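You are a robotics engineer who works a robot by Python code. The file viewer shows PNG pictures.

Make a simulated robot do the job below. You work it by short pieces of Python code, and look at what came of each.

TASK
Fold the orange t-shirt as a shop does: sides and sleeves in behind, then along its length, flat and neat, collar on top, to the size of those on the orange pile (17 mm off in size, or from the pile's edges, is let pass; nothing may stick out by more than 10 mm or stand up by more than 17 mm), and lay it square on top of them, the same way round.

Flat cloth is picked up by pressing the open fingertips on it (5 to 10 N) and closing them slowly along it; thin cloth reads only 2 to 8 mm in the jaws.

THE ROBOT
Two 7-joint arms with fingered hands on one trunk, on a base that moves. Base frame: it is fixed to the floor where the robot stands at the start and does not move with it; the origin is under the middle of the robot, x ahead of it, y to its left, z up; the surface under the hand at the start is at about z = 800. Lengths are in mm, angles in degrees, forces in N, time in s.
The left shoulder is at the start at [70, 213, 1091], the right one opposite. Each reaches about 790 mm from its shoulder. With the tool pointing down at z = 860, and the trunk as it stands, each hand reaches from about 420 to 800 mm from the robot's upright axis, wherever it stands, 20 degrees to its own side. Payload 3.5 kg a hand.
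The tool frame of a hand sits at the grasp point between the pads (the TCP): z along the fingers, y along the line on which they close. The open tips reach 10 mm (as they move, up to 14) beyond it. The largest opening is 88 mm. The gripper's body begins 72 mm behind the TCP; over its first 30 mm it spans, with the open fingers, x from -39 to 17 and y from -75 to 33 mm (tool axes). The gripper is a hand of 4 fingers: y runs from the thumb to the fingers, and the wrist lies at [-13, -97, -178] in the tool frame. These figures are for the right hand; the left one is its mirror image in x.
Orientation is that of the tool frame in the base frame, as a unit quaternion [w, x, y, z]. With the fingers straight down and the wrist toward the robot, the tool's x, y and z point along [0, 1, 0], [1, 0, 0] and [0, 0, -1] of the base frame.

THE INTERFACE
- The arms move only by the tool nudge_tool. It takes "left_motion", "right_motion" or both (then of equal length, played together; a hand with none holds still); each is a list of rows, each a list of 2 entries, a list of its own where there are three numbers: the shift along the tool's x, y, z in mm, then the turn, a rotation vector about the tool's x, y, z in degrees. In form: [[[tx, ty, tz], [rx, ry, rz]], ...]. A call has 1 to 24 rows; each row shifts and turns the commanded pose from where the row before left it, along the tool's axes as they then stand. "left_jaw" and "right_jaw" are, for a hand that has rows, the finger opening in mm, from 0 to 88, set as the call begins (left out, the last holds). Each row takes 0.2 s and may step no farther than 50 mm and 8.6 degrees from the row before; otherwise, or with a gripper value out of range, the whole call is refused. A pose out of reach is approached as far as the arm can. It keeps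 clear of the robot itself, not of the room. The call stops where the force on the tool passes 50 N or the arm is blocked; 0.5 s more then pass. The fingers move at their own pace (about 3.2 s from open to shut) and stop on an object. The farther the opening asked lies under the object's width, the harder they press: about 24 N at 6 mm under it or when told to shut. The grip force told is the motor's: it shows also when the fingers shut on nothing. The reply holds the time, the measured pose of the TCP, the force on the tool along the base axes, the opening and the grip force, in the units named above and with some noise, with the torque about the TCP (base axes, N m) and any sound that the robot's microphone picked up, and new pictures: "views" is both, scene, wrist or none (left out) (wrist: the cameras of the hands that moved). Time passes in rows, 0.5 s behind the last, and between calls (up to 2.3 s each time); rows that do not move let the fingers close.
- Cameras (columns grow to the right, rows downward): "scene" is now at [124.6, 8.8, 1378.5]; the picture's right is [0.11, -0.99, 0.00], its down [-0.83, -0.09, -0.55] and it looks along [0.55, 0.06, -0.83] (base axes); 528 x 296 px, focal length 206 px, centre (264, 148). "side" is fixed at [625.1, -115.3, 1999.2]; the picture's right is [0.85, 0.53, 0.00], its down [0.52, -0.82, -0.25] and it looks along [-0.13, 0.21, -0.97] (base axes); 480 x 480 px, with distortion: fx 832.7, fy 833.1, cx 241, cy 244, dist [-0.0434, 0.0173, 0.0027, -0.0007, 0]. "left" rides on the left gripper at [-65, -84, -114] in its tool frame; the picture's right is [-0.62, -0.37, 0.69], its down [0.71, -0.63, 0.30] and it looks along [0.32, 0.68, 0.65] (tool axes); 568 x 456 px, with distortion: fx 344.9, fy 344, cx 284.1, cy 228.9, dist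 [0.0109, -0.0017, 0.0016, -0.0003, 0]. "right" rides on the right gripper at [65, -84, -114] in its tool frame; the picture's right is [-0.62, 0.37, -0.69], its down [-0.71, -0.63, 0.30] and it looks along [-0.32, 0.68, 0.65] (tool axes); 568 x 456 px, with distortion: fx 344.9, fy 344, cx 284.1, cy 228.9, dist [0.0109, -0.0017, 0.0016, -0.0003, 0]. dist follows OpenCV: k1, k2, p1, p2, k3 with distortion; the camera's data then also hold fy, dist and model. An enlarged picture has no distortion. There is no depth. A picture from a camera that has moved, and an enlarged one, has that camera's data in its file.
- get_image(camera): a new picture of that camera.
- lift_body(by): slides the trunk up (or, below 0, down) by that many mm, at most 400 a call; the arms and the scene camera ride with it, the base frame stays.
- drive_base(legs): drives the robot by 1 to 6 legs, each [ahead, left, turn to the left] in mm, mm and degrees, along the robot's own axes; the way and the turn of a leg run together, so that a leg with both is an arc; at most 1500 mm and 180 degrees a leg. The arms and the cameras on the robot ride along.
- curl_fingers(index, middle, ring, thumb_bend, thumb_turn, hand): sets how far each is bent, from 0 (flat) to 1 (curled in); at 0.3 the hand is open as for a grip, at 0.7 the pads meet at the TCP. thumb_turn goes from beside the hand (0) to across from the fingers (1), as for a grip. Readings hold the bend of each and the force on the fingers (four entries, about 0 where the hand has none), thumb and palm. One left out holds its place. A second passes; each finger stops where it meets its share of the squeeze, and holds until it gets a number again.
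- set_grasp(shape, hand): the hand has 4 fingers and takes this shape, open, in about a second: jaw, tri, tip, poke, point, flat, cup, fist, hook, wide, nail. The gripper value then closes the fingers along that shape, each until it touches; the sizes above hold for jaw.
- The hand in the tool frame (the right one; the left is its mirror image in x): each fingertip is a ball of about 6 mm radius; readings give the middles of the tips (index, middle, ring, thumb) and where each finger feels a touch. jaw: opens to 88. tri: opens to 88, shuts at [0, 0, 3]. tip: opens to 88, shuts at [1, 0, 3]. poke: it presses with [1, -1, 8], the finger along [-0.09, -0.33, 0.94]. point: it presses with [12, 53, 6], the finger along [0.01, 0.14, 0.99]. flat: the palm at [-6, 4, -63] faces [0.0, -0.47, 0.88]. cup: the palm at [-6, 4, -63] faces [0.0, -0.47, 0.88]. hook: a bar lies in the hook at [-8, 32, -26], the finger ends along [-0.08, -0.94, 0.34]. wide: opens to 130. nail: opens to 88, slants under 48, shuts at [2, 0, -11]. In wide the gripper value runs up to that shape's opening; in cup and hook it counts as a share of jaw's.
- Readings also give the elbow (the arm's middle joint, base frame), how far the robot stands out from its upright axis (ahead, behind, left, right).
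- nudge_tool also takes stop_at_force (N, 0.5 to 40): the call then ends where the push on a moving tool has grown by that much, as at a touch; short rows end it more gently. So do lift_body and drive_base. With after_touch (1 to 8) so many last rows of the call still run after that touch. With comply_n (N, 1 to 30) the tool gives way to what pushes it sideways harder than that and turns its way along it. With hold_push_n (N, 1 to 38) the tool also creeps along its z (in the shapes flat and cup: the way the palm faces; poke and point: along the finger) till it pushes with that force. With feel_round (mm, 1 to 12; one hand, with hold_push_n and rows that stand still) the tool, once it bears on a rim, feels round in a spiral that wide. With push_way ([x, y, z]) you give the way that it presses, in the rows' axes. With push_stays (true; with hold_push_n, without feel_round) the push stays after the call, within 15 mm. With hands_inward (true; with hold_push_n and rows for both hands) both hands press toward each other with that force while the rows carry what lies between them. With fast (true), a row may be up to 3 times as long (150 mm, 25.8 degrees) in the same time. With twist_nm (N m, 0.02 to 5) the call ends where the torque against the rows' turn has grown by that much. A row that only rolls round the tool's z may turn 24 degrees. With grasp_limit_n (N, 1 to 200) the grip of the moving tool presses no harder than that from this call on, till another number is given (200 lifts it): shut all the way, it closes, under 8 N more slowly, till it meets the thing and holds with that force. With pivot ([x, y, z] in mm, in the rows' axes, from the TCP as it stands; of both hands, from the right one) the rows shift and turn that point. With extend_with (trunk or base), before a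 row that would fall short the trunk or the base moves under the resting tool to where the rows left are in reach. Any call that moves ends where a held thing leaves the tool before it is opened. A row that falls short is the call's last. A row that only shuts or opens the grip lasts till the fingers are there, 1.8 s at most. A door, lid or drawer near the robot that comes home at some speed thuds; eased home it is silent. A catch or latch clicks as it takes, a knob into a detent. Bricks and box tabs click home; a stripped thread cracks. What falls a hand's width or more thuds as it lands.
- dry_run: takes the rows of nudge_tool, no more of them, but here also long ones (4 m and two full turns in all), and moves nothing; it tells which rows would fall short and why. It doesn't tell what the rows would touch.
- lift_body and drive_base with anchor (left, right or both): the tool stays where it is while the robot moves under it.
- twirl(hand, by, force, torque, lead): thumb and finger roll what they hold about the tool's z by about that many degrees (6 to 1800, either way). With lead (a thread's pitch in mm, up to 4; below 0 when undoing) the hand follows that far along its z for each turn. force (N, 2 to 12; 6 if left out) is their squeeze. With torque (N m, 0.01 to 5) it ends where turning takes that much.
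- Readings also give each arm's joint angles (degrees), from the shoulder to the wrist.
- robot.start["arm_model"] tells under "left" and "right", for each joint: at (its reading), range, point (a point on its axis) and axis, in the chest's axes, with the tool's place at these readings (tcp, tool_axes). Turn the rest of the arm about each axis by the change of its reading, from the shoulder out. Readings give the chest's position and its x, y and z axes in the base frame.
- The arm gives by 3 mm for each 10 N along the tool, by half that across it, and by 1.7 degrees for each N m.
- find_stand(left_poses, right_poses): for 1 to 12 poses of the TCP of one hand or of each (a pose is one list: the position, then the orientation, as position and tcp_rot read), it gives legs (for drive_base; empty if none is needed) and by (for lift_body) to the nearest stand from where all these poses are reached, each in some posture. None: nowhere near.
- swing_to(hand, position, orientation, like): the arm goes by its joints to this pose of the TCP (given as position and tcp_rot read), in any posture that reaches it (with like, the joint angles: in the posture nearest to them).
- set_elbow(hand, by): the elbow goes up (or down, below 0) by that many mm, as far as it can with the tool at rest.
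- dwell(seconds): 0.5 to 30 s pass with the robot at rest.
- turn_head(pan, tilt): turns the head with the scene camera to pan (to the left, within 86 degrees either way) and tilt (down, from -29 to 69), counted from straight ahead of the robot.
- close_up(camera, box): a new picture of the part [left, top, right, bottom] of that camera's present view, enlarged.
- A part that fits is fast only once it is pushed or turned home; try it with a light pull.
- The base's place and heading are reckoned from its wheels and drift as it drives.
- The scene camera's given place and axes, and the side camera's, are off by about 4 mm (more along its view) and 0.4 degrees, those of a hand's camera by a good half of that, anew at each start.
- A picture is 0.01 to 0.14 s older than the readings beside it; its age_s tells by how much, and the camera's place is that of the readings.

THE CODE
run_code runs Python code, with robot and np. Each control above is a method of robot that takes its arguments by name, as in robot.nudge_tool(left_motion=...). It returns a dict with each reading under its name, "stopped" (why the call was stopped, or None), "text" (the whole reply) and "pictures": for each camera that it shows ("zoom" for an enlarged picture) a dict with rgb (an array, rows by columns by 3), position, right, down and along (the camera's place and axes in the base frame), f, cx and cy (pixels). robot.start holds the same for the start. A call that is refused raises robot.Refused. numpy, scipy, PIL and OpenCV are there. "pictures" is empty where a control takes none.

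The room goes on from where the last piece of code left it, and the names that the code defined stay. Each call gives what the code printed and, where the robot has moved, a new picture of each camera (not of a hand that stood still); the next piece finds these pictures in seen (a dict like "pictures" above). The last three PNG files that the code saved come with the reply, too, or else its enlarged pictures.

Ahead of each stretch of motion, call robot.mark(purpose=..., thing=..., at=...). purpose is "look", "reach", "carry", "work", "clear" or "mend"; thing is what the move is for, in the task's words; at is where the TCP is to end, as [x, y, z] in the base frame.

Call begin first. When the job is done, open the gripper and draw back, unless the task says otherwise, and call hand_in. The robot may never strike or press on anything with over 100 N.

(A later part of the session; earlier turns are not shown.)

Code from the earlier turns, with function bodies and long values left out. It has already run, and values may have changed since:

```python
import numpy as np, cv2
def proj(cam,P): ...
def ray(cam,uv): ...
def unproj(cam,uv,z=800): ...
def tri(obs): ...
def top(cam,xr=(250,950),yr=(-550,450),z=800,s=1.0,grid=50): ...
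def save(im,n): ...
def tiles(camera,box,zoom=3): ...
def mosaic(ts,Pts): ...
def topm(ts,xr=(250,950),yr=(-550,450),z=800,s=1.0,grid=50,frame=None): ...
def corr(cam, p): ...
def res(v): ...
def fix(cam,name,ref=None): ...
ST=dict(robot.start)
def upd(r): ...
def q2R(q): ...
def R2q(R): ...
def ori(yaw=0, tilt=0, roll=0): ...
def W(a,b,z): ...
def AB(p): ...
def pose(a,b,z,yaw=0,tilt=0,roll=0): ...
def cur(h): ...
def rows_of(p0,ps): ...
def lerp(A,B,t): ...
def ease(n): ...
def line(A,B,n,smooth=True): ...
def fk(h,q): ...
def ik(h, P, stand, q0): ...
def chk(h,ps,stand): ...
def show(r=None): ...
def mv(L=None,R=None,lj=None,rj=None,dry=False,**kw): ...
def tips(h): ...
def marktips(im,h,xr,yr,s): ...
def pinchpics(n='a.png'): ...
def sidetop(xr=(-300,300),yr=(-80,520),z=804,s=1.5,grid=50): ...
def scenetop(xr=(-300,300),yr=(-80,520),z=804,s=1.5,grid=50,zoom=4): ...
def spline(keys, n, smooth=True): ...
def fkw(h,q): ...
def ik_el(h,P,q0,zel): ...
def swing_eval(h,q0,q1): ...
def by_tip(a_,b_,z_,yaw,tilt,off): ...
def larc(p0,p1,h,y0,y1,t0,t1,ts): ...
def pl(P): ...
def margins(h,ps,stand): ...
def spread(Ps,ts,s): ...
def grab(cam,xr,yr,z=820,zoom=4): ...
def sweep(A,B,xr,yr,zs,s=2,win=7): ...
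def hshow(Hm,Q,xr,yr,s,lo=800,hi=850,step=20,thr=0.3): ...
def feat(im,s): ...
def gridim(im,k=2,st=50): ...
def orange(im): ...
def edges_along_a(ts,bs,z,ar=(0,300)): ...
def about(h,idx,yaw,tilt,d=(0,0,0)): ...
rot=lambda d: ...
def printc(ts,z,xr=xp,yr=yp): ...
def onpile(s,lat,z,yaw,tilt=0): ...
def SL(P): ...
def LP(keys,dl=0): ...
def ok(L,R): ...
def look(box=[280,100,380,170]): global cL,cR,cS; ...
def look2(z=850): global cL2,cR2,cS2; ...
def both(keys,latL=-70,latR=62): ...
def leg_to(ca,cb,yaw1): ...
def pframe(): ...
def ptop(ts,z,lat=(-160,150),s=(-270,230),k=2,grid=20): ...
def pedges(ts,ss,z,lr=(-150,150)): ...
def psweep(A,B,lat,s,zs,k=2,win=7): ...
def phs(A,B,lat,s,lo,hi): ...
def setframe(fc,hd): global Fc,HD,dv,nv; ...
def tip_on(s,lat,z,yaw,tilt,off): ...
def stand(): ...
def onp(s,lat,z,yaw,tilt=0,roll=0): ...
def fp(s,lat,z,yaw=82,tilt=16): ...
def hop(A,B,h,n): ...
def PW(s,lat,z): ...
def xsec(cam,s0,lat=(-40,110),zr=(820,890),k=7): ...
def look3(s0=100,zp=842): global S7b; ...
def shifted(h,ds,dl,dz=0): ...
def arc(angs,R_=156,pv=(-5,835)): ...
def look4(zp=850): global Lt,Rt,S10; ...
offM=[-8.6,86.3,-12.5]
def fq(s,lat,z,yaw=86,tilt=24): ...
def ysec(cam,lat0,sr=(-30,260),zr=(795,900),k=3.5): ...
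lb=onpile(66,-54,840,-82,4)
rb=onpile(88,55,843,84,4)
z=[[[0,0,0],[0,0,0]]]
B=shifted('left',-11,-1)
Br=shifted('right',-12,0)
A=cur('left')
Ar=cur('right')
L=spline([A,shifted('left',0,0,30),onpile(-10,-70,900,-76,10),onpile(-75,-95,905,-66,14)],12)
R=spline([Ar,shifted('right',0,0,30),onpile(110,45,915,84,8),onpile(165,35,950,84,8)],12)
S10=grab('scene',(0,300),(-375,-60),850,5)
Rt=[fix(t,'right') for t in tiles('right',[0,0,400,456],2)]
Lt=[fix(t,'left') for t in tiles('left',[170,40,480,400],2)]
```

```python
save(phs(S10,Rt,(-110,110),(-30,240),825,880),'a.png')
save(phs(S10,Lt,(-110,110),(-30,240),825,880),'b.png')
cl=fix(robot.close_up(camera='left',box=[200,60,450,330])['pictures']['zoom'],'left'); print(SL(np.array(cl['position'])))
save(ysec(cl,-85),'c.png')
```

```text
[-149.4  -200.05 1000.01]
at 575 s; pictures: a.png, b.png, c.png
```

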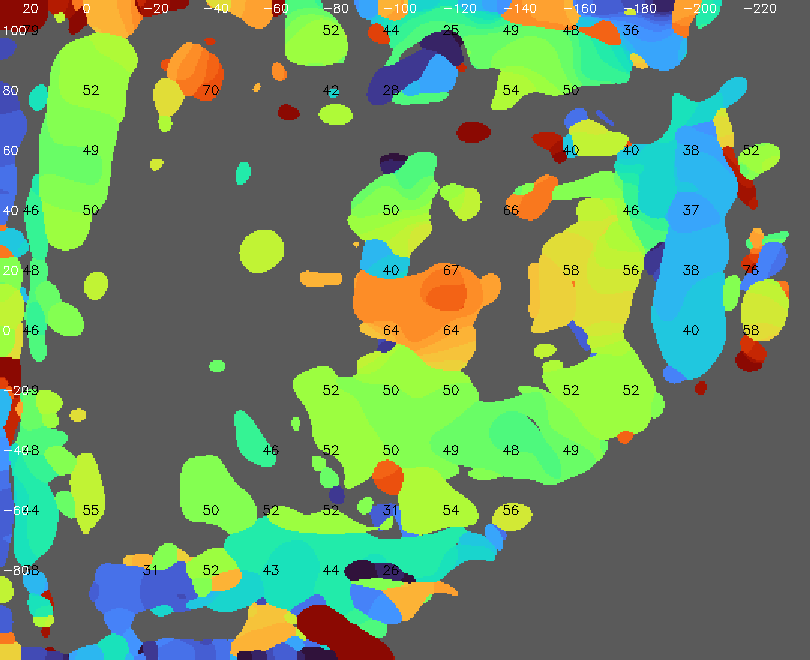

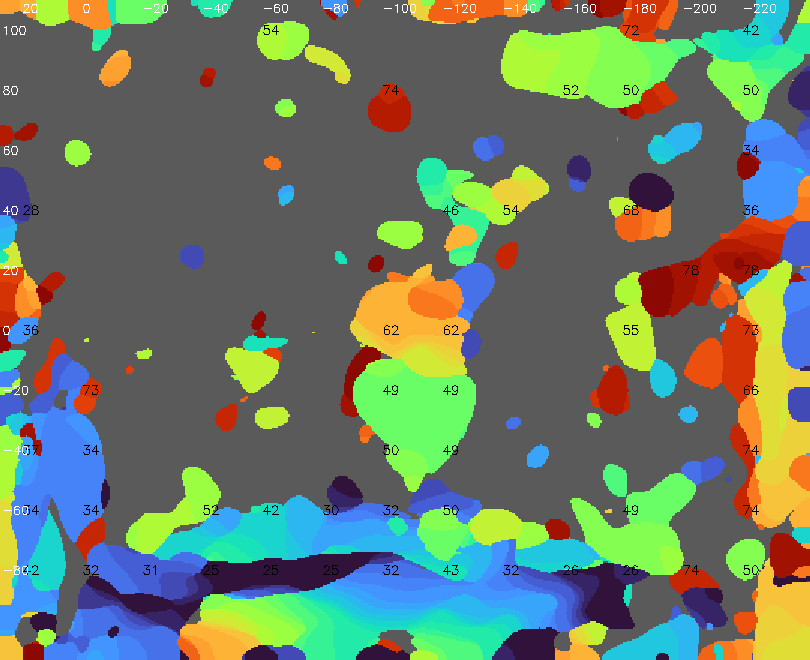

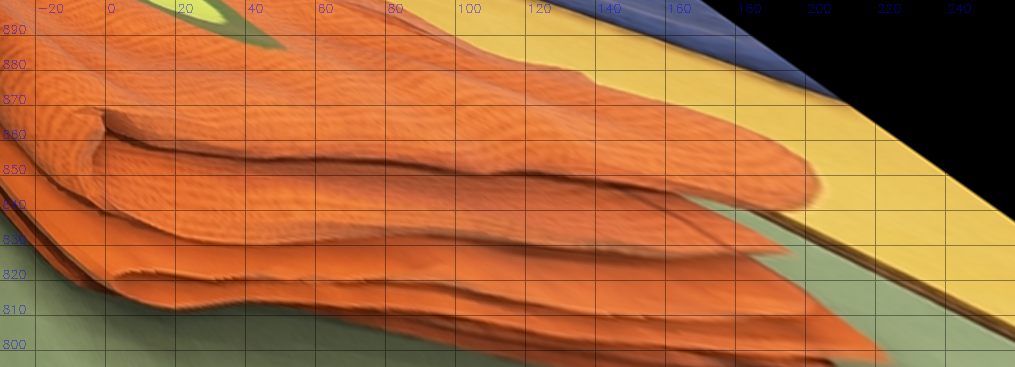

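```python
lb=onpile(72,-52,842,-82,4); rb=onpile(88,57,845,84,4)
robot.mark(purpose='work',thing='top half of the folded orange t-shirt',at=[float(x) for x in onpile(58,-60,841,-82,4)[0]])
L=spline([cur('left'),onpile(40,-62,895,-78,7),onpile(71,-52,868,-82,4),lb],13)+[lb]*2
R=spline([cur('right'),onpile(105,52,905,84,5),onpile(89,57,871,84,4),rb],13)+[rb]*2
if ok(L,R):
    mv(L,R); show(); print(ST.get('left_mean force'),ST.get('right_mean force'))
    A=cur('left'); B=shifted('left',-14,-7,-1); Ar=cur('right'); Br=shifted('right',-15,0,-1)
    mv(line(A,B,7,False)+[B]*2,line(Ar,Br,7,False)+[Br]*2); show(); print(ST.get('left_mean force'),ST.get('right_mean force'))
    S10=grab('scene',(0,300),(-375,-60),850,5)
    save(ptop(S10,850,lat=(-130,140),s=(-40,270),k=3),'b.png')
```

```text
left abz [  80.1 -197.7  841.8] rot [ -2.8  -3.6 -77. ] F [-0.2 -0.3  2.8] w 12.9 gf 0.0 ff [0.0, 0.0, 0.1, 0.0, 0.0, 0.0] q [104.  16.  61.  91.  22. -15. -87.]
right abz [ 189.1 -204.1  846. ] rot [ 3.3 -3.2 89.1] F [0.3 0.2 2.3] w 12.3 gf 0.0 ff [0.0, 0.0, 0.0, 0.0, 0.0, 0.0] q [108.   9.  14.  60. -35. -42. -63.]
t 579.2 stopped None chest [-408.  -179.5 1095.5]
[-0.36, -0.15, 2.23] [0.23, -0.02, 2.12]
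left abz [  72.4 -184.2  840.4] rot [ -2.8  -3.6 -77. ] F [ 0.9 -0.9  2.6] w 12.1 gf 0.1 ff [0.0, 0.0, 0.1, 0.1, 0.0, 0.1] q [104.  19.  61.  94.  23. -14. -89.]
right abz [ 188.6 -189.2  844.9] rot [ 3.3 -3.2 89.1] F [-0.2 -0.9  1.8] w 10.3 gf 0.0 ff [0.0, 0.0, 0.0, 0.0, 0.0, 0.0] q [108.   8.  15.  59. -34. -42. -62.]
t 581.6 stopped None chest [-407.9 -179.6 1095.9]
[0.62, -0.94, 2.48] [-0.38, -0.87, 1.58]
at 582 s; pictures: scene, right, left, side, b.png
```

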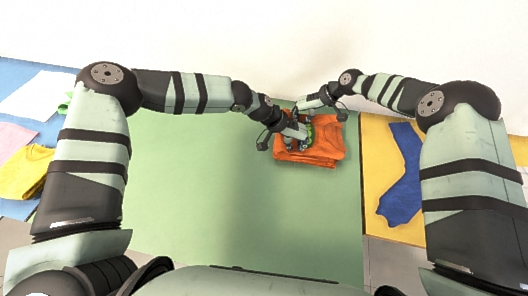

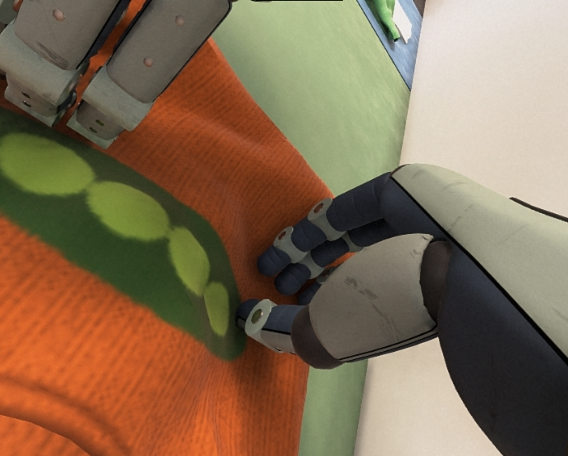

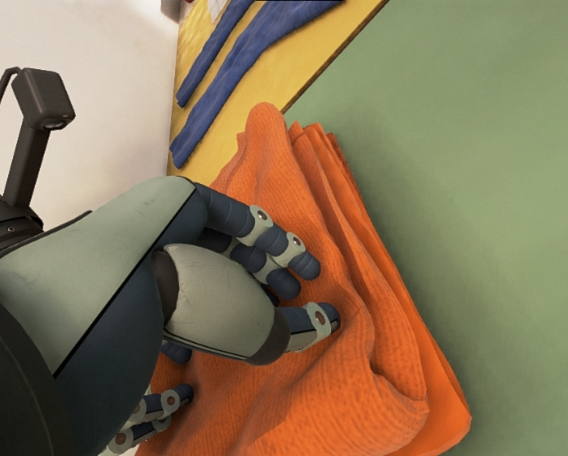

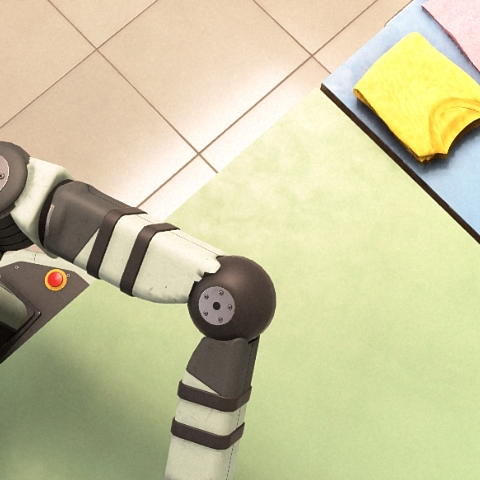

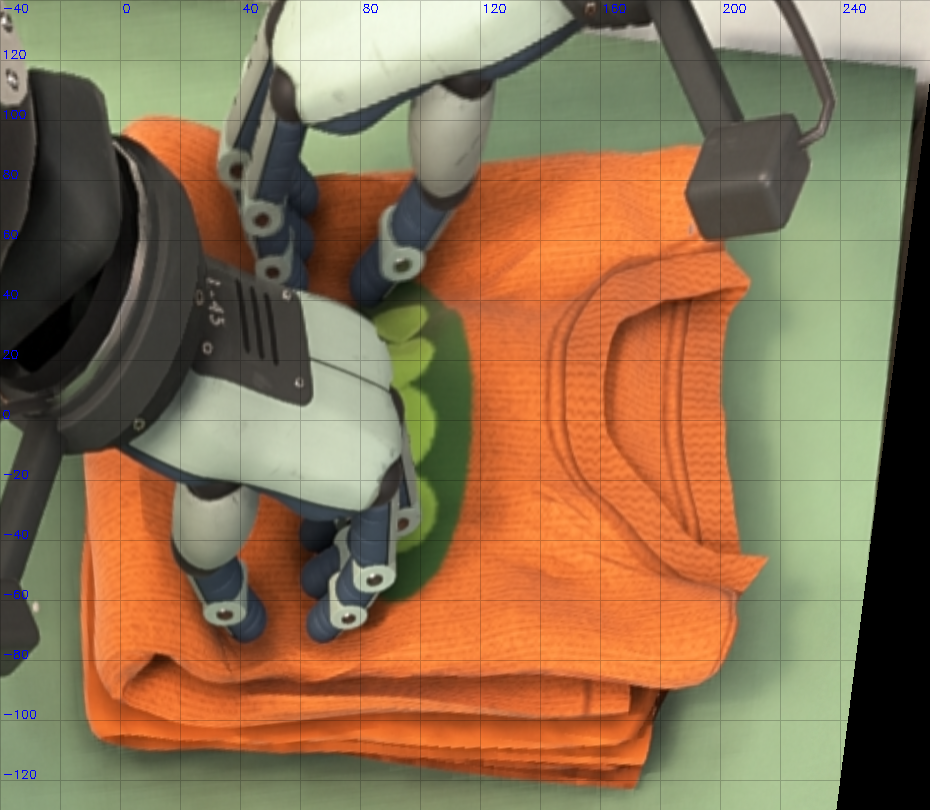

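```python
robot.mark(purpose='reach',thing='hump of the folded orange t-shirt',at=[float(x) for x in fq(65,15,850,86,28)[0]])
A=cur('left'); Ar=cur('right')
L=spline([A,shifted('left',0,0,30),onpile(-10,-70,900,-76,10),onpile(-85,-80,905,-70,14)],12)
R=spline([Ar,shifted('right',0,0,30),onpile(115,42,912,84,10),onpile(170,25,935,85,14)],12)
if ok(L,R): mv(L,R); show()
def measure(zp=848):
    global S10,Rt,Lt
    S10=grab('scene',(0,300),(-375,-60),850,5)
    Rt=[fix(t,'right') for t in tiles('right',[0,0,400,456],2)]
    Lt=[fix(t,'left') for t in tiles('left',[170,40,480,400],2)]
    save(ptop(S10,zp,lat=(-130,130),s=(-40,240),k=3),'a.png')
measure()
save(phs(S10,Rt,(-110,110),(-30,230),825,880),'b.png')
cl=fix(robot.close_up(camera='left',box=[200,60,450,330])['pictures']['zoom'],'left')
save(ysec(cl,-85),'c.png')
```

```text
left abz [ 37.7 -42.8 905.4] rot [ -7.4 -12.5 -64.8] F [-0.3 -0.3  0.6] w 12.7 gf 0.0 ff [0.0, 0.1, 0.0, 0.1, 0.0, 0.0] q [114.  55.  58. 117.  22. -12. -92.]
right abz [ 164.  -287.8  934.7] rot [ 10.7 -11.4  89.4] F [-0.2  0.4 -0.2] w 14.1 gf 0.1 ff [0.0, 0.0, 0.0, 0.1, 0.0, 0.0] q [122.  26.  11.  72. -45. -49. -65.]
t 585.1 stopped None chest [-408.2 -179.3 1095.4]
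at 585 s; pictures: scene, right, left, side, a.png, b.png, c.png
```

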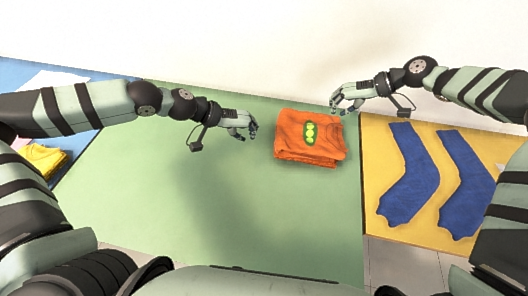

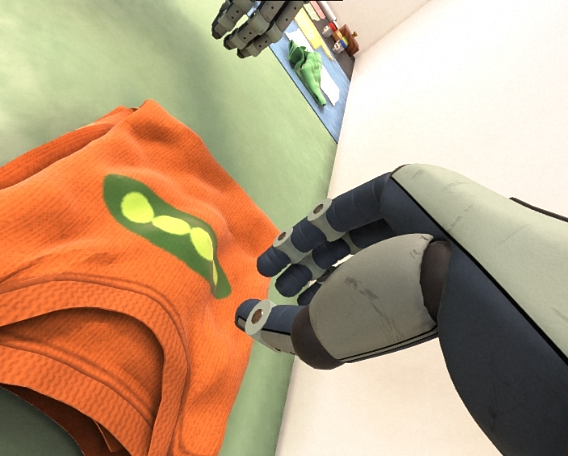

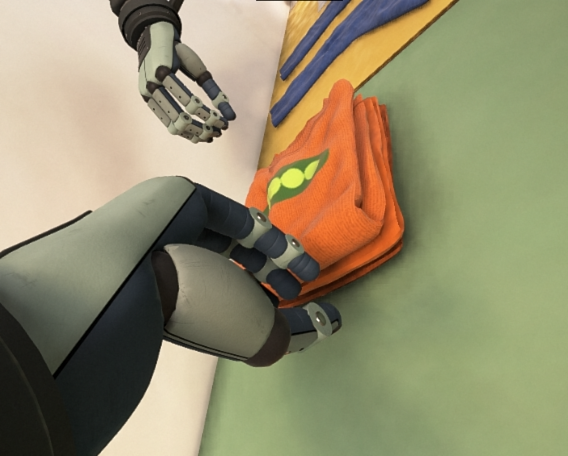

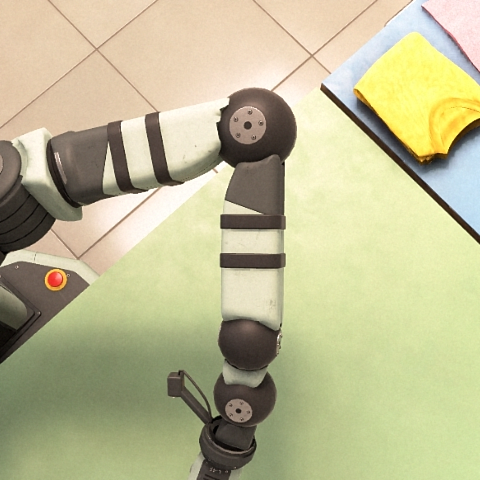

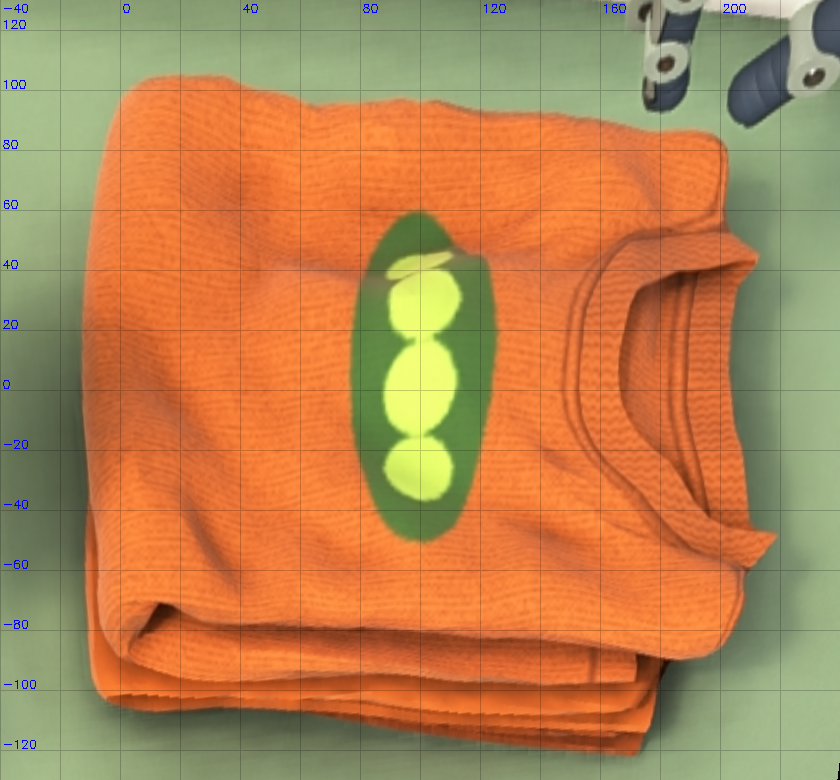

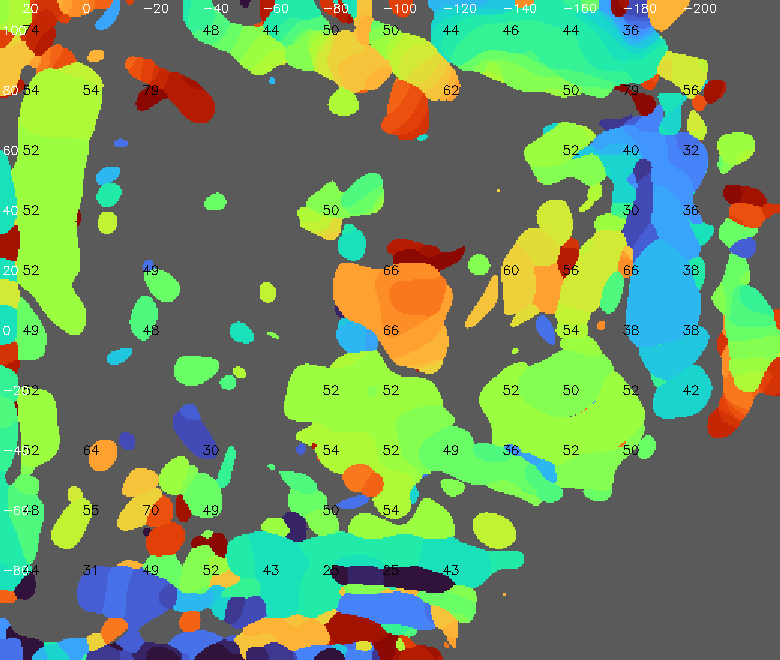

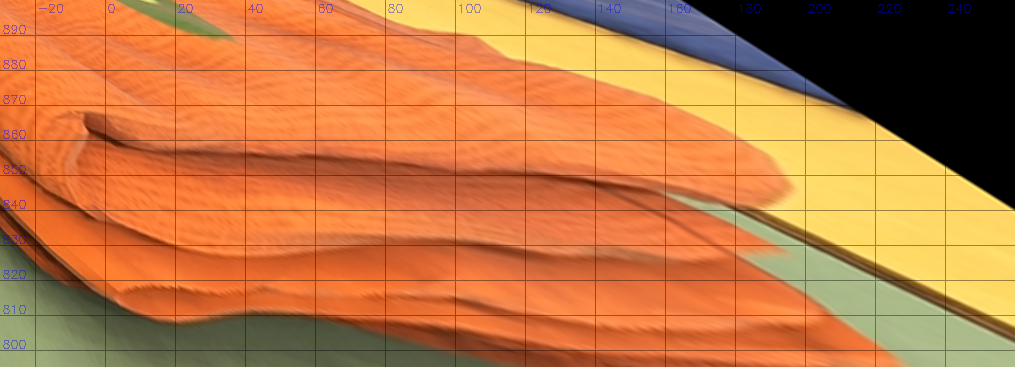

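```python
lb=onpile(72,-55,842.5,-82,4); rb=onpile(82,57,846,84,4)
robot.mark(purpose='work',thing='top half of the folded orange t-shirt',at=[float(x) for x in onpile(42,-56,841,-82,4)[0]])
L=spline([cur('left'),onpile(40,-62,895,-78,7),onpile(71,-55,868,-82,4),lb],13)+[lb]*2
R=spline([cur('right'),onpile(100,52,905,84,5),onpile(83,57,871,84,4),rb],13)+[rb]*2
if ok(L,R):
    mv(L,R); show(); print(ST.get('left_mean force'),ST.get('right_mean force'))
    A=cur('left'); B=shifted('left',-29,-1,-2); Ar=cur('right'); Br=shifted('right',-26,-1,-2)
    mv(line(A,B,12,False)+[B]*2,line(Ar,Br,12,False)+[Br]*2); show(); print(ST.get('left_mean force'),ST.get('right_mean force'))
    S10=grab('scene',(0,300),(-375,-40),850,5)
    save(ptop(S10,848,lat=(-130,130),s=(-60,240),k=3),'b.png')
```

```text
left abz [  77.1 -197.8  842.9] rot [ -3.   -3.5 -76.8] F [ 0.  -0.5  2.3] w 12.7 gf 0.1 ff [0.1, 0.0, 0.0, 0.0, 0.0, 0.1] q [104.  17.  62.  92.  23. -14. -87.]
right abz [ 189.1 -198.4  845.6] rot [ 3.1 -2.7 89.3] F [0.1 0.4 2.2] w 11.9 gf 0.0 ff [0.0, 0.0, 0.0, 0.0, 0.0, 0.1] q [108.   8.  14.  58. -36. -43. -62.]
t 588.6 stopped None chest [-407.6 -179.7 1095.8]
[0.0, -0.3, 2.13] [0.27, 0.03, 1.92]
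left abz [  73.8 -169.4  840.9] rot [ -3.   -3.5 -76.8] F [-0.2 -0.8  1.9] w 12.8 gf 0.0 ff [0.0, 0.0, 0.0, 0.1, 0.0, 0.1] q [105.  21.  60.  95.  22. -15. -89.]
right abz [ 185.7 -173.   843.7] rot [ 3.1 -2.6 89.2] F [ 0.5 -0.9  1.8] w 12.0 gf 0.1 ff [0.0, 0.1, 0.1, 0.0, 0.0, 0.0] q [108.   6.  14.  58. -34. -41. -60.]
t 591.9 stopped None chest [-407.8 -179.5 1095.7]
[-0.11, -0.91, 2.07] [-0.05, -0.97, 1.76]
at 592 s; pictures: scene, right, left, side, b.png
```

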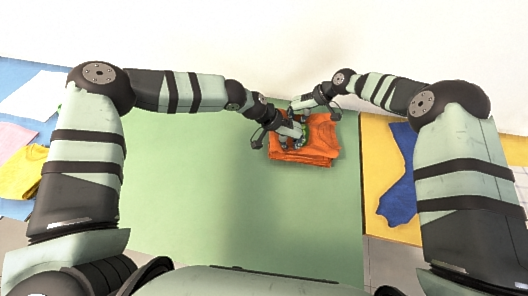

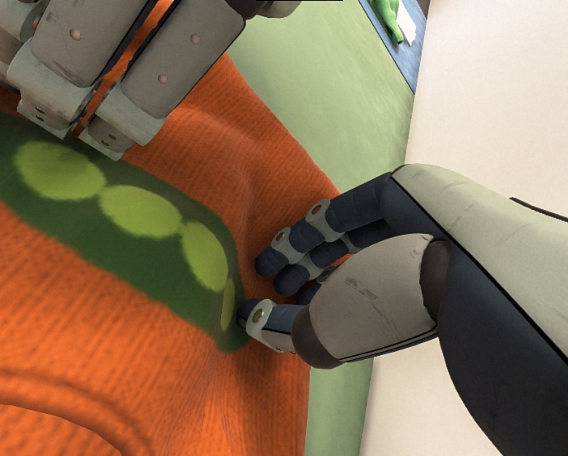

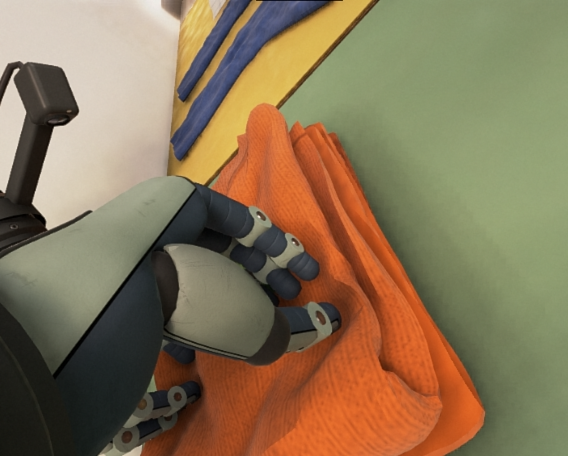

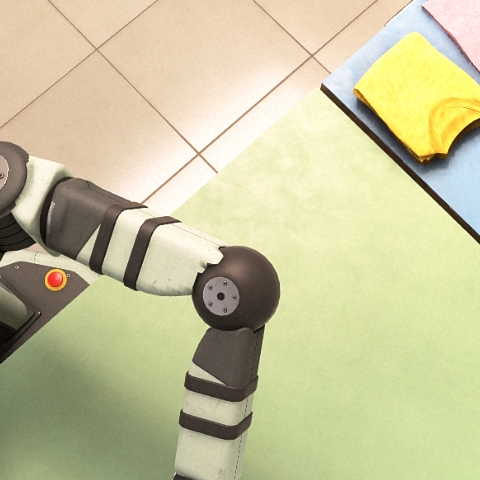

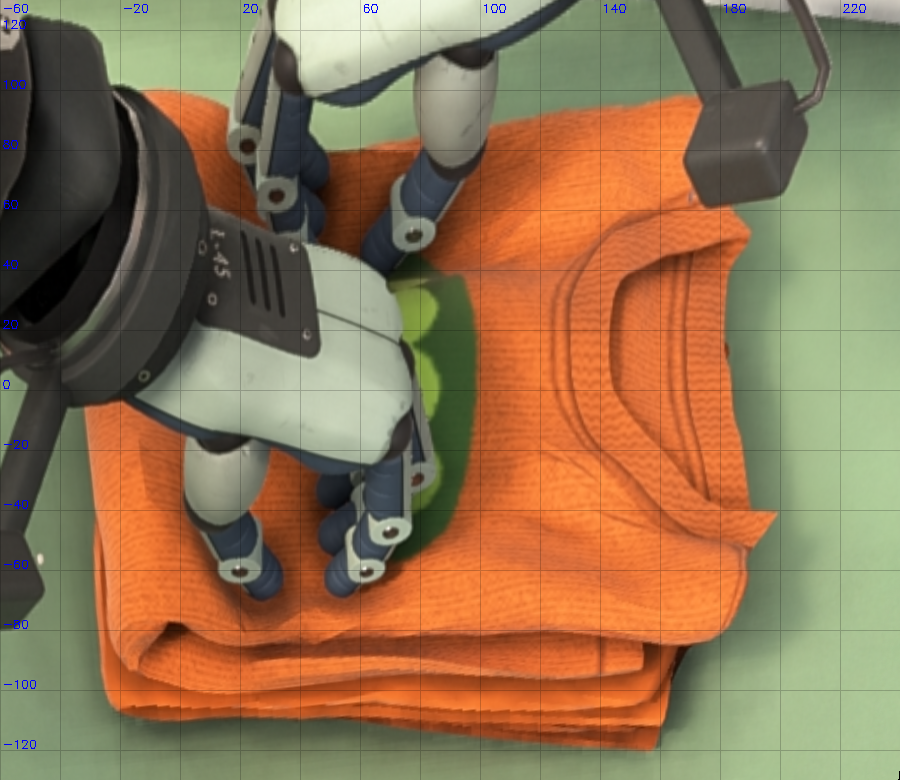

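```python
show()
```

```text
left abz [  73.8 -169.4  840.9] rot [ -3.   -3.5 -76.8] F [-0.2 -0.8  1.9] w 12.8 gf 0.0 ff [0.0, 0.0, 0.0, 0.1, 0.0, 0.1] q [105.  21.  60.  95.  22. -15. -89.]
right abz [ 185.7 -173.   843.7] rot [ 3.1 -2.6 89.2] F [ 0.5 -0.9  1.8] w 12.0 gf 0.1 ff [0.0, 0.1, 0.1, 0.0, 0.0, 0.0] q [108.   6.  14.  58. -34. -41. -60.]
t 591.9 stopped None chest [-407.8 -179.5 1095.7]
at 592 s; pictures: none, as the robot has not moved
```

```python
L0=cur('left'); R0=cur('right')
Lg=onpile(-85,-80,905,-70,14); Rg=onpile(165,30,940,85,0)
Lp=spline([L0,shifted('left',0,0,25),shifted('left',-20,-5,55),Lg],10)
Rp=spline([R0,shifted('right',0,0,25),shifted('right',20,-3,65),Rg],10)
print(ok(Lp,Rp))
robot.mark(purpose='clear',thing='orange t-shirt',at=list(map(float,Rg[0])))
r=mv(Lp,Rp)
show()
measure(848)
im=ptop(S10,848,lat=(-130,130),s=(-60,240),k=3); save(im,'a.png')
save(phs(S10,Rt,(-110,110),(-50,220),825,880),'b.png')
```

```text
True
left abz [ 37.7 -42.  905.4] rot [ -8.1 -12.4 -64.6] F [-0.4 -0.2  0.9] w 12.9 gf 0.0 ff [0.0, 0.1, 0.0, 0.1, 0.0, 0.1] q [115.  55.  57. 117.  21. -13. -91.]
right abz [ 168.6 -282.1  939.5] rot [ 0.2 -0.5 89.7] F [-0.2 -0.1 -0.3] w 14.3 gf 0.0 ff [0.0, 0.1, 0.0, 0.0, 0.0, 0.0] q [126.  15.   5.  71. -40. -50. -62.]
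t 594.4 stopped None chest [-408.3 -179.  1095.6]
at 594 s; pictures: scene, right, left, side, a.png, b.png
```

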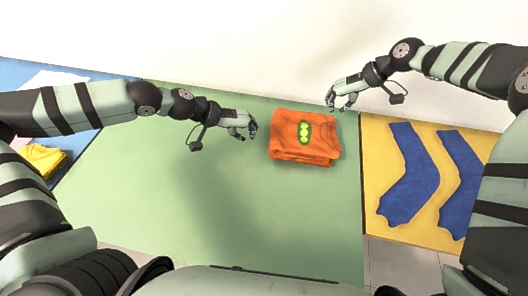

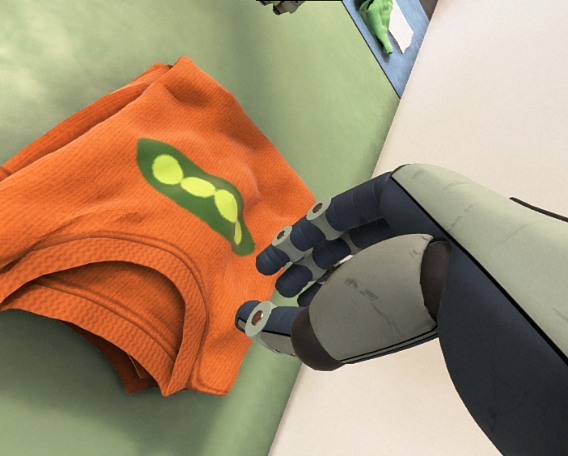

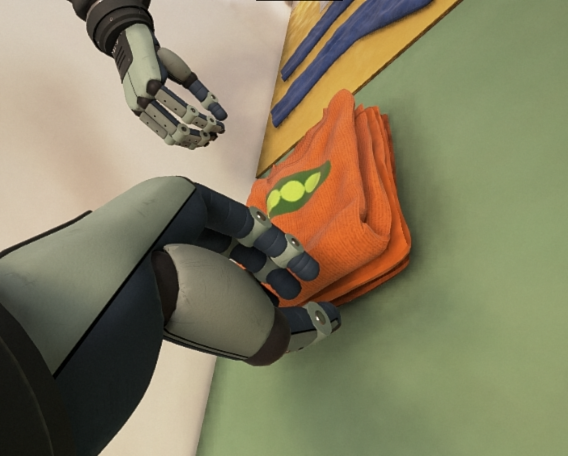

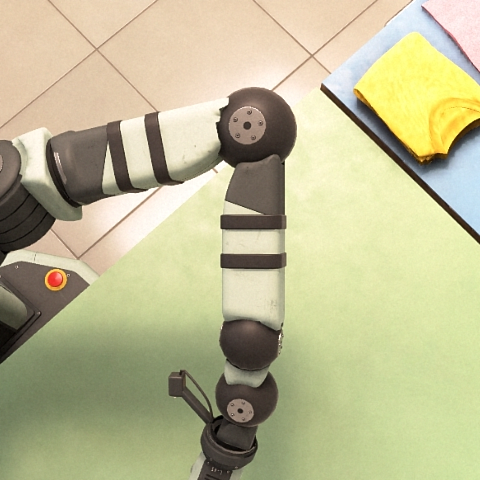

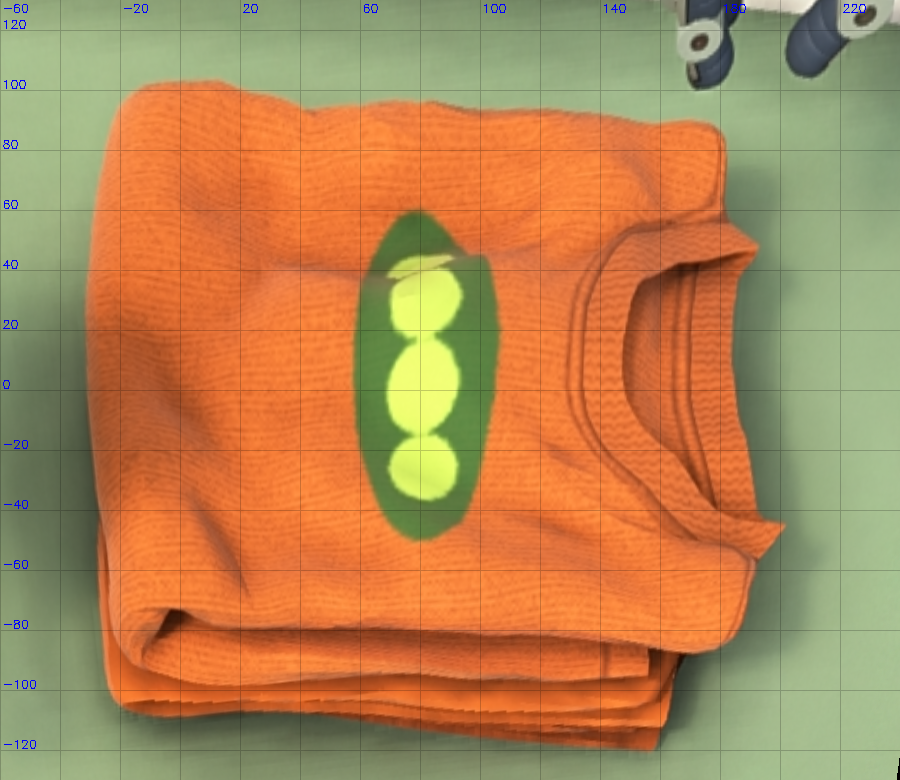

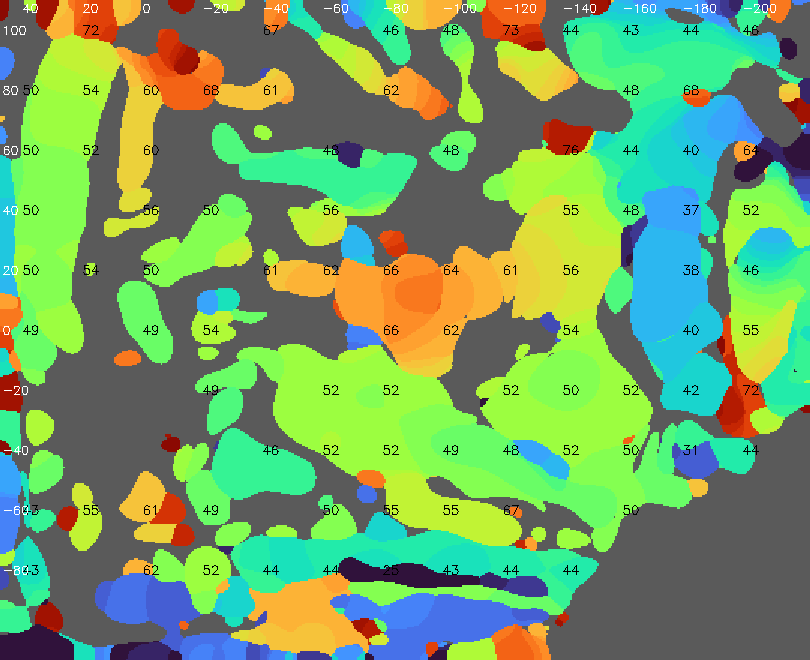

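```python
z1=robot.close_up(camera='scene',box=[255,95,355,180])['pictures']['zoom']
z2=robot.close_up(camera='left',box=[240,70,440,320])['pictures']['zoom']
z3=robot.close_up(camera='right',box=[0,240,280,420])['pictures']['zoom']
from PIL import Image
for z,n in ((z1,'a.png'),(z2,'b.png'),(z3,'c.png')):
    im=Image.fromarray(z['rgb']); k=900/max(im.size); im.resize((int(im.size[0]*k),int(im.size[1]*k)),Image.BICUBIC).save(n)
```

```text
at 594 s; pictures: a.png, b.png, c.png
```

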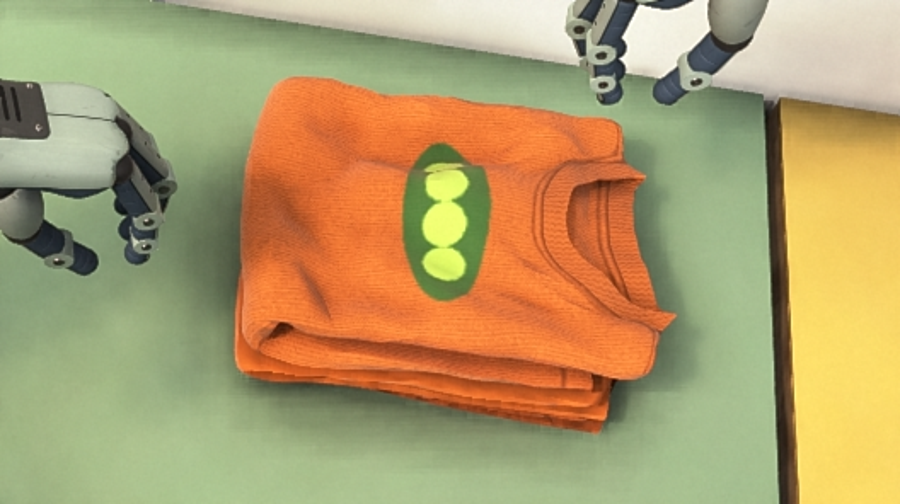

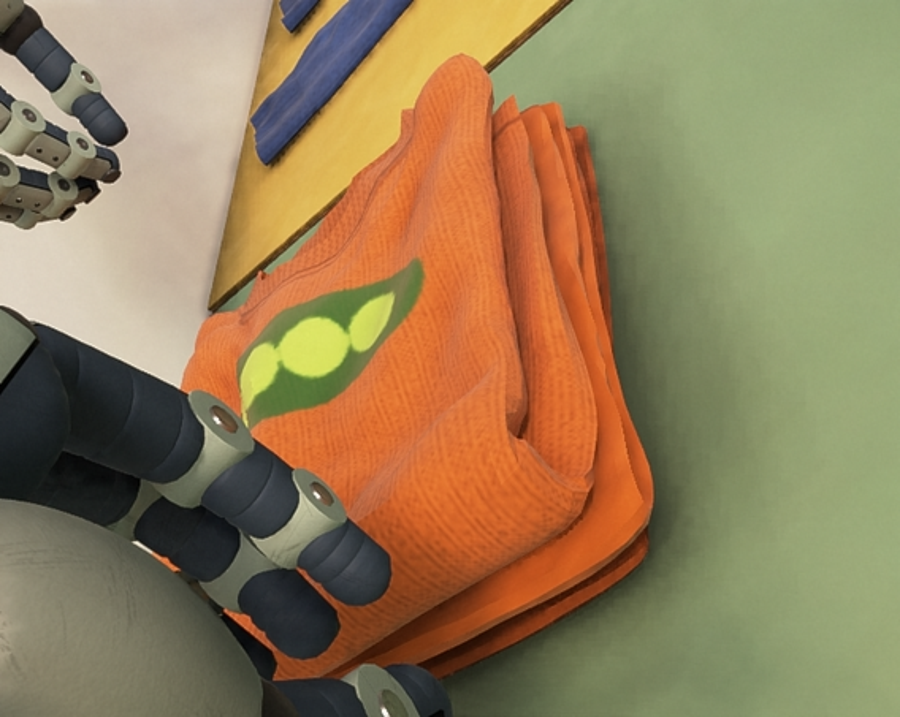

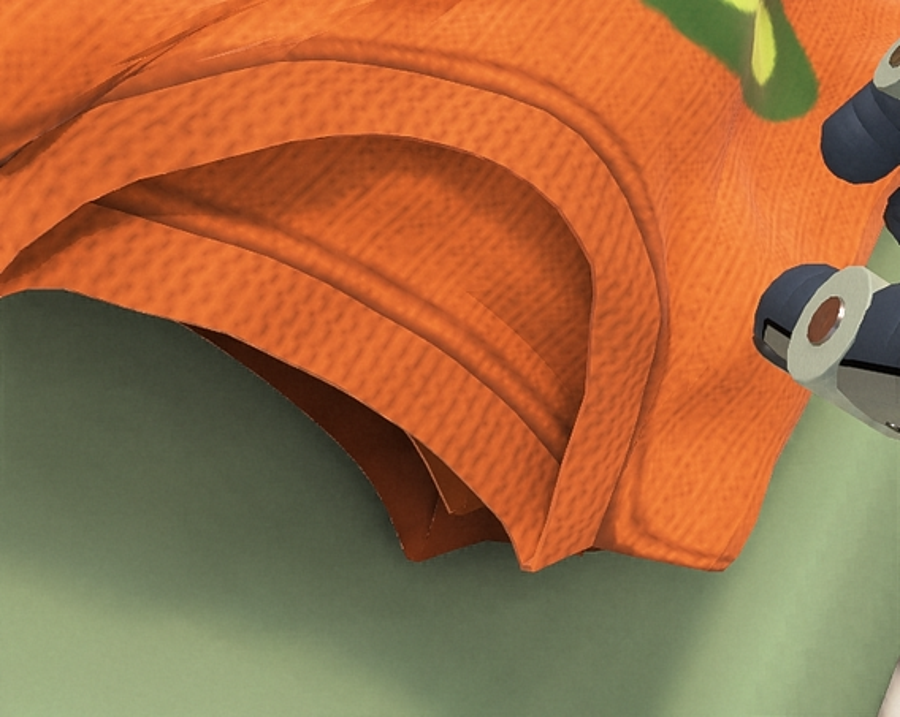

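```python
c1,c2,c3=fix(z1,'scene'),fix(z2,'left'),fix(z3,'right')
def ray_(c,uv):
    k=900/max(c['rgb'].shape[:2]); u,v=uv[0]/k-0.5*(1-1/k),uv[1]/k-0.5*(1-1/k)
    d=np.array(c['along'])+(u-c['cx'])/c['f']*np.array(c['right'])+(v-c['cy'])/c['f']*np.array(c['down'])
    return np.array(c['position'],float),d/np.linalg.norm(d)
def tri_(*obs):
    A=np.zeros((3,3)); b=np.zeros(3); rs=[ray_(c,uv) for c,uv in obs]
    for o,d in rs:
        M=np.eye(3)-np.outer(d,d); A+=M; b+=M@o
    P=np.linalg.solve(A,b); err=[np.linalg.norm(np.cross(P-o,d)) for o,d in rs]
    return SL(P).round(1),np.round(err,1)
def atz(c,uv,z):
    o,d=ray_(c,uv); return SL(o+d*(z-o[2])/d[2]).round(1)
print('far tip',tri_((c1,(646,177)),(c3,(528,571))), tri_((c1,(646,177)),(c3,(528,571)),(c2,(262,272))))
print('near tip',tri_((c1,(677,314)),(c2,(403,111))))
print('far shoulder',tri_((c1,(622,128)),(c3,(724,570))))
print('hem near corner',tri_((c1,(591,389)),(c2,(514,96))))
print('pile top near-collar corner',tri_((c1,(607,405)),(c2,(555,104))),tri_((c1,(606,419)),(c2,(555,104))))
print('pile low near-collar corner',tri_((c1,(600,433)),(c2,(585,127))))
print('pile fold near corner',tri_((c1,(240,371)),(c2,(648,512))))
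print('shirt fold near corner',tri_((c1,(255,346)),(c2,(588,490))))
print('shirt loop top near',tri_((c1,(280,322)),(c2,(510,432))))
for z in (810,815,820,825,830): print('pile far tip',z,atz(c3,(413,560),z),atz(c3,(452,513),z))
print([SL(np.array(c['position'])).round() for c in (c1,c2,c3)])
```

```text
far tip (array([196.1,  54.9, 839.5]), array([0.1, 0.1])) (array([196.3,  55.7, 837.2]), array([1.1, 0.6, 1.2]))
near tip (array([204.1, -40.9, 842.4]), array([0.7, 0.7]))
far shoulder (array([181.6,  85.5, 848.5]), array([2.1, 2.1]))
hem near corner (array([158.4, -88. , 836.8]), array([0.1, 0.1]))
pile top near-collar corner (array([170.6, -89.8, 819. ]), array([3.3, 3.3])) (array([171.1, -92.7, 816.7]), array([0.3, 0.3]))
pile low near-collar corner (array([171.9, -93.5, 801. ]), array([0.4, 0.4]))
pile fold near corner (array([-22. , -91.5, 824.6]), array([0.6, 0.6]))
shirt fold near corner (array([-15.3, -82. , 834.2]), array([1.4, 1.4]))
shirt loop top near (array([ -3.3, -75.8, 851.8]), array([0.6, 0.6]))
pile far tip 810 [198.4  45.8 810. ] [188.1  47.8 810. ]
pile far tip 815 [199.3  44.  815. ] [189.2  45.9 815. ]
pile far tip 820 [200.2  42.1 820. ] [190.3  44.  820. ]
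pile far tip 825 [201.   40.3 825. ] [191.4  42.1 825. ]
pile far tip 830 [201.9  38.5 830. ] [192.5  40.3 830. ]
[array([   2., -419., 1384.]), array([-168., -179., 1001.]), array([ 240.,  -42., 1048.])]
at 594 s; pictures: none, as the robot has not moved
```

```python
print(offM)
for z in (803,807,811): print('low fold',z,atz(c2,(640,560),z),atz(c2,(440,680),z))
for z in (818,822,826): print('top fold',z,atz(c2,(630,540),z),atz(c2,(430,655),z))
for z in (836,840,844): print('shirt fold',z,atz(c2,(560,530),z),atz(c2,(340,680),z))
print([ (j['range']) for j in robot.start['arm_model']['left']['joints']] if 'joints' in robot.start['arm_model']['left'] else robot.start['arm_model']['left'])
offML=np.array(offM)*np.array([-1,1,1])
for yaw in (-90,-80,-70):
    Lg=tip_on(-36,0,815,yaw,0,offML)
    print(yaw,SL(Lg[0]).round(),mv(L=line(cur('left'),Lg,8),dry=True)['text'][:300])
for yaw in (0,10):
    Rg=onpile(100,0,850,yaw,0)
    print(yaw,mv(R=line(cur('right'),Rg,14),dry=True)['text'][:300])
```

```text
[-8.6, 86.3, -12.5]
low fold 803 [-17.  -76.2 803. ] [-23.8  -6.5 803. ]
low fold 807 [-20.1 -78.2 807. ] [-26.7 -10.  807. ]
low fold 811 [-23.1 -80.3 811. ] [-29.6 -13.5 811. ]
top fold 818 [-21.9 -82.6 818. ] [-25.8 -16.6 818. ]
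top fold 822 [-25.1 -84.8 822. ] [-28.9 -20.1 822. ]
top fold 826 [-28.3 -86.9 826. ] [-32.  -23.7 826. ]
shirt fold 836 [-24.3 -75.4 836. ] [-33.7   0.6 836. ]
shirt fold 840 [-27.8 -78.  840. ] [-37.   -3.7 840. ]
shirt fold 844 [-31.3 -80.5 844. ] [-40.2  -8.1 844. ]
{'at': [151.92, 54.72, 41.99, 119.19, 59.97, 0.11, -31.47], 'range': [[-66.0, 170.0], [-23.0, 147.0], [-147.0, 147.0], [2.0, 144.0], [-84.0, 84.0], [-115.0, 115.0], [-172.0, 172.0]], 'point': [[67.0, 144.8, 0.4], [67.0, 212.3, 0.5], [91.0, 284.5, 45.7], [173.2, 441.9, 155.1], [340.2, 294.1, 140.6], [383.5, 294.4, 82.7], [416.5, 294.7, 38.7]], 'axis': [[0.0, -1.0, -0.0006], [-0.8835, -0.0003, 0.4683], [-0.2705, -0.8161, -0.5108], [0.3069, 0.4297, -0.8492], [0.6811, 0.524, 0.5114], [0.4219, -0.8517, 0.3108], [-0.5997, -0.0051, 0.8002]], 'slides': [False, False, False, False, False, False, False], 'tcp': [480.0, 282.7, -95.4], 'tool_axes': [[-0.0048, 1.0, 0.0027], [1.0, 0.0048, -0.0026], [-0.0026, 0.0027, -1.0]]}
-90 [-122.   -9.  802.] every row is in reach
left fingertips at the last pose, as now bent (base frame): [[677.0, -191.0, 800.0], [691.0, -193.0, 800.0], [705.0, -197.0, 803.0], [687.0, -167.0, 800.0]]
-80 [-119.  -23.  802.] every row is in reach
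left fingertips at the last pose, as now bent (base frame): [[664.0, -192.0, 800.0], [678.0, -192.0, 800.0], [692.0, -193.0, 803.0], [669.0, -167.0, 800.0]]
-70 [-114.  -38.  802.] every row is in reach
left fingertips at the last pose, as now bent (base frame): [[652.0, -196.0, 800.0], [665.0, -193.0, 800.0], [679.0, -192.0, 803.0], [652.0, -170.0, 800.0]]
0 every row is in reach
right fingertips at the last pose, as now bent (base frame): [[667.0, -398.0, 845.0], [663.0, -413.0, 846.0], [662.0, -426.0, 849.0], [639.0, -399.0, 847.0]]
10 every row is in reach
right fingertips at the last pose, as now bent (base frame): [[666.0, -396.0, 845.0], [665.0, -411.0, 846.0], [666.0, -424.0, 849.0], [639.0, -401.0, 847.0]]
at 594 s; pictures: scene, side
```

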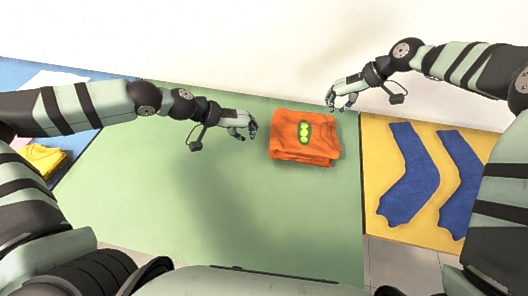

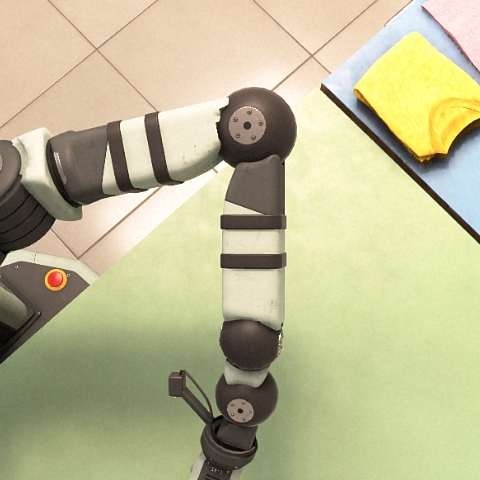

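```python
robot.mark(purpose='reach',thing='orange pile (steady it) and t-shirt',at=list(map(float,tip_on(-37,0,814,-85,0,offML)[0])))
upd(robot.set_grasp(shape='flat',hand='left'))
print(np.round(ST['left_fingertips'],1)); print(SL(tips('left')).round(1))
```

```text
[[ -9.4  78.3 -18.8]
 [  8.5  84.8 -11.6]
 [ 27.1  77.6 -14.4]
 [-36.4  45.3 -37.5]]
[[ -15.6  -64.6  942.7]
 [ -14.1  -45.   937.3]
 [ -27.7  -30.2  938.2]
 [ -40.7 -102.4  953. ]]
at 595 s; pictures: scene, left, side
```

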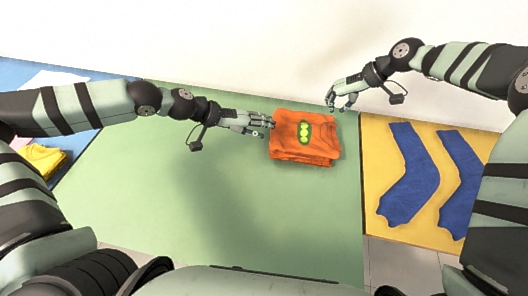

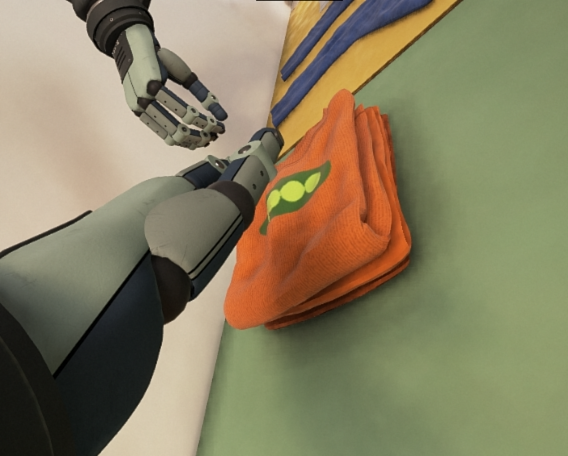

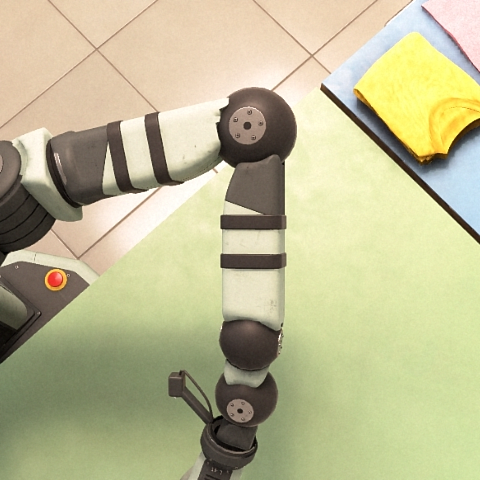

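```python
z2=robot.close_up(camera='left',box=[205,130,435,345])['pictures']['zoom']; c2=fix(z2,'left')
def sv(z,n):
    im=Image.fromarray(z['rgb']); k=900/max(im.size); im.resize((int(im.size[0]*k),int(im.size[1]*k)),Image.BICUBIC).save(n)
sv(z2,'a.png')
save(xsec(c2,-28,lat=(-110,110),zr=(790,885),k=4),'b.png')
print(robot.dwell.__doc__ if 0 else '')
```

```text
at 595 s; pictures: a.png, b.png
```

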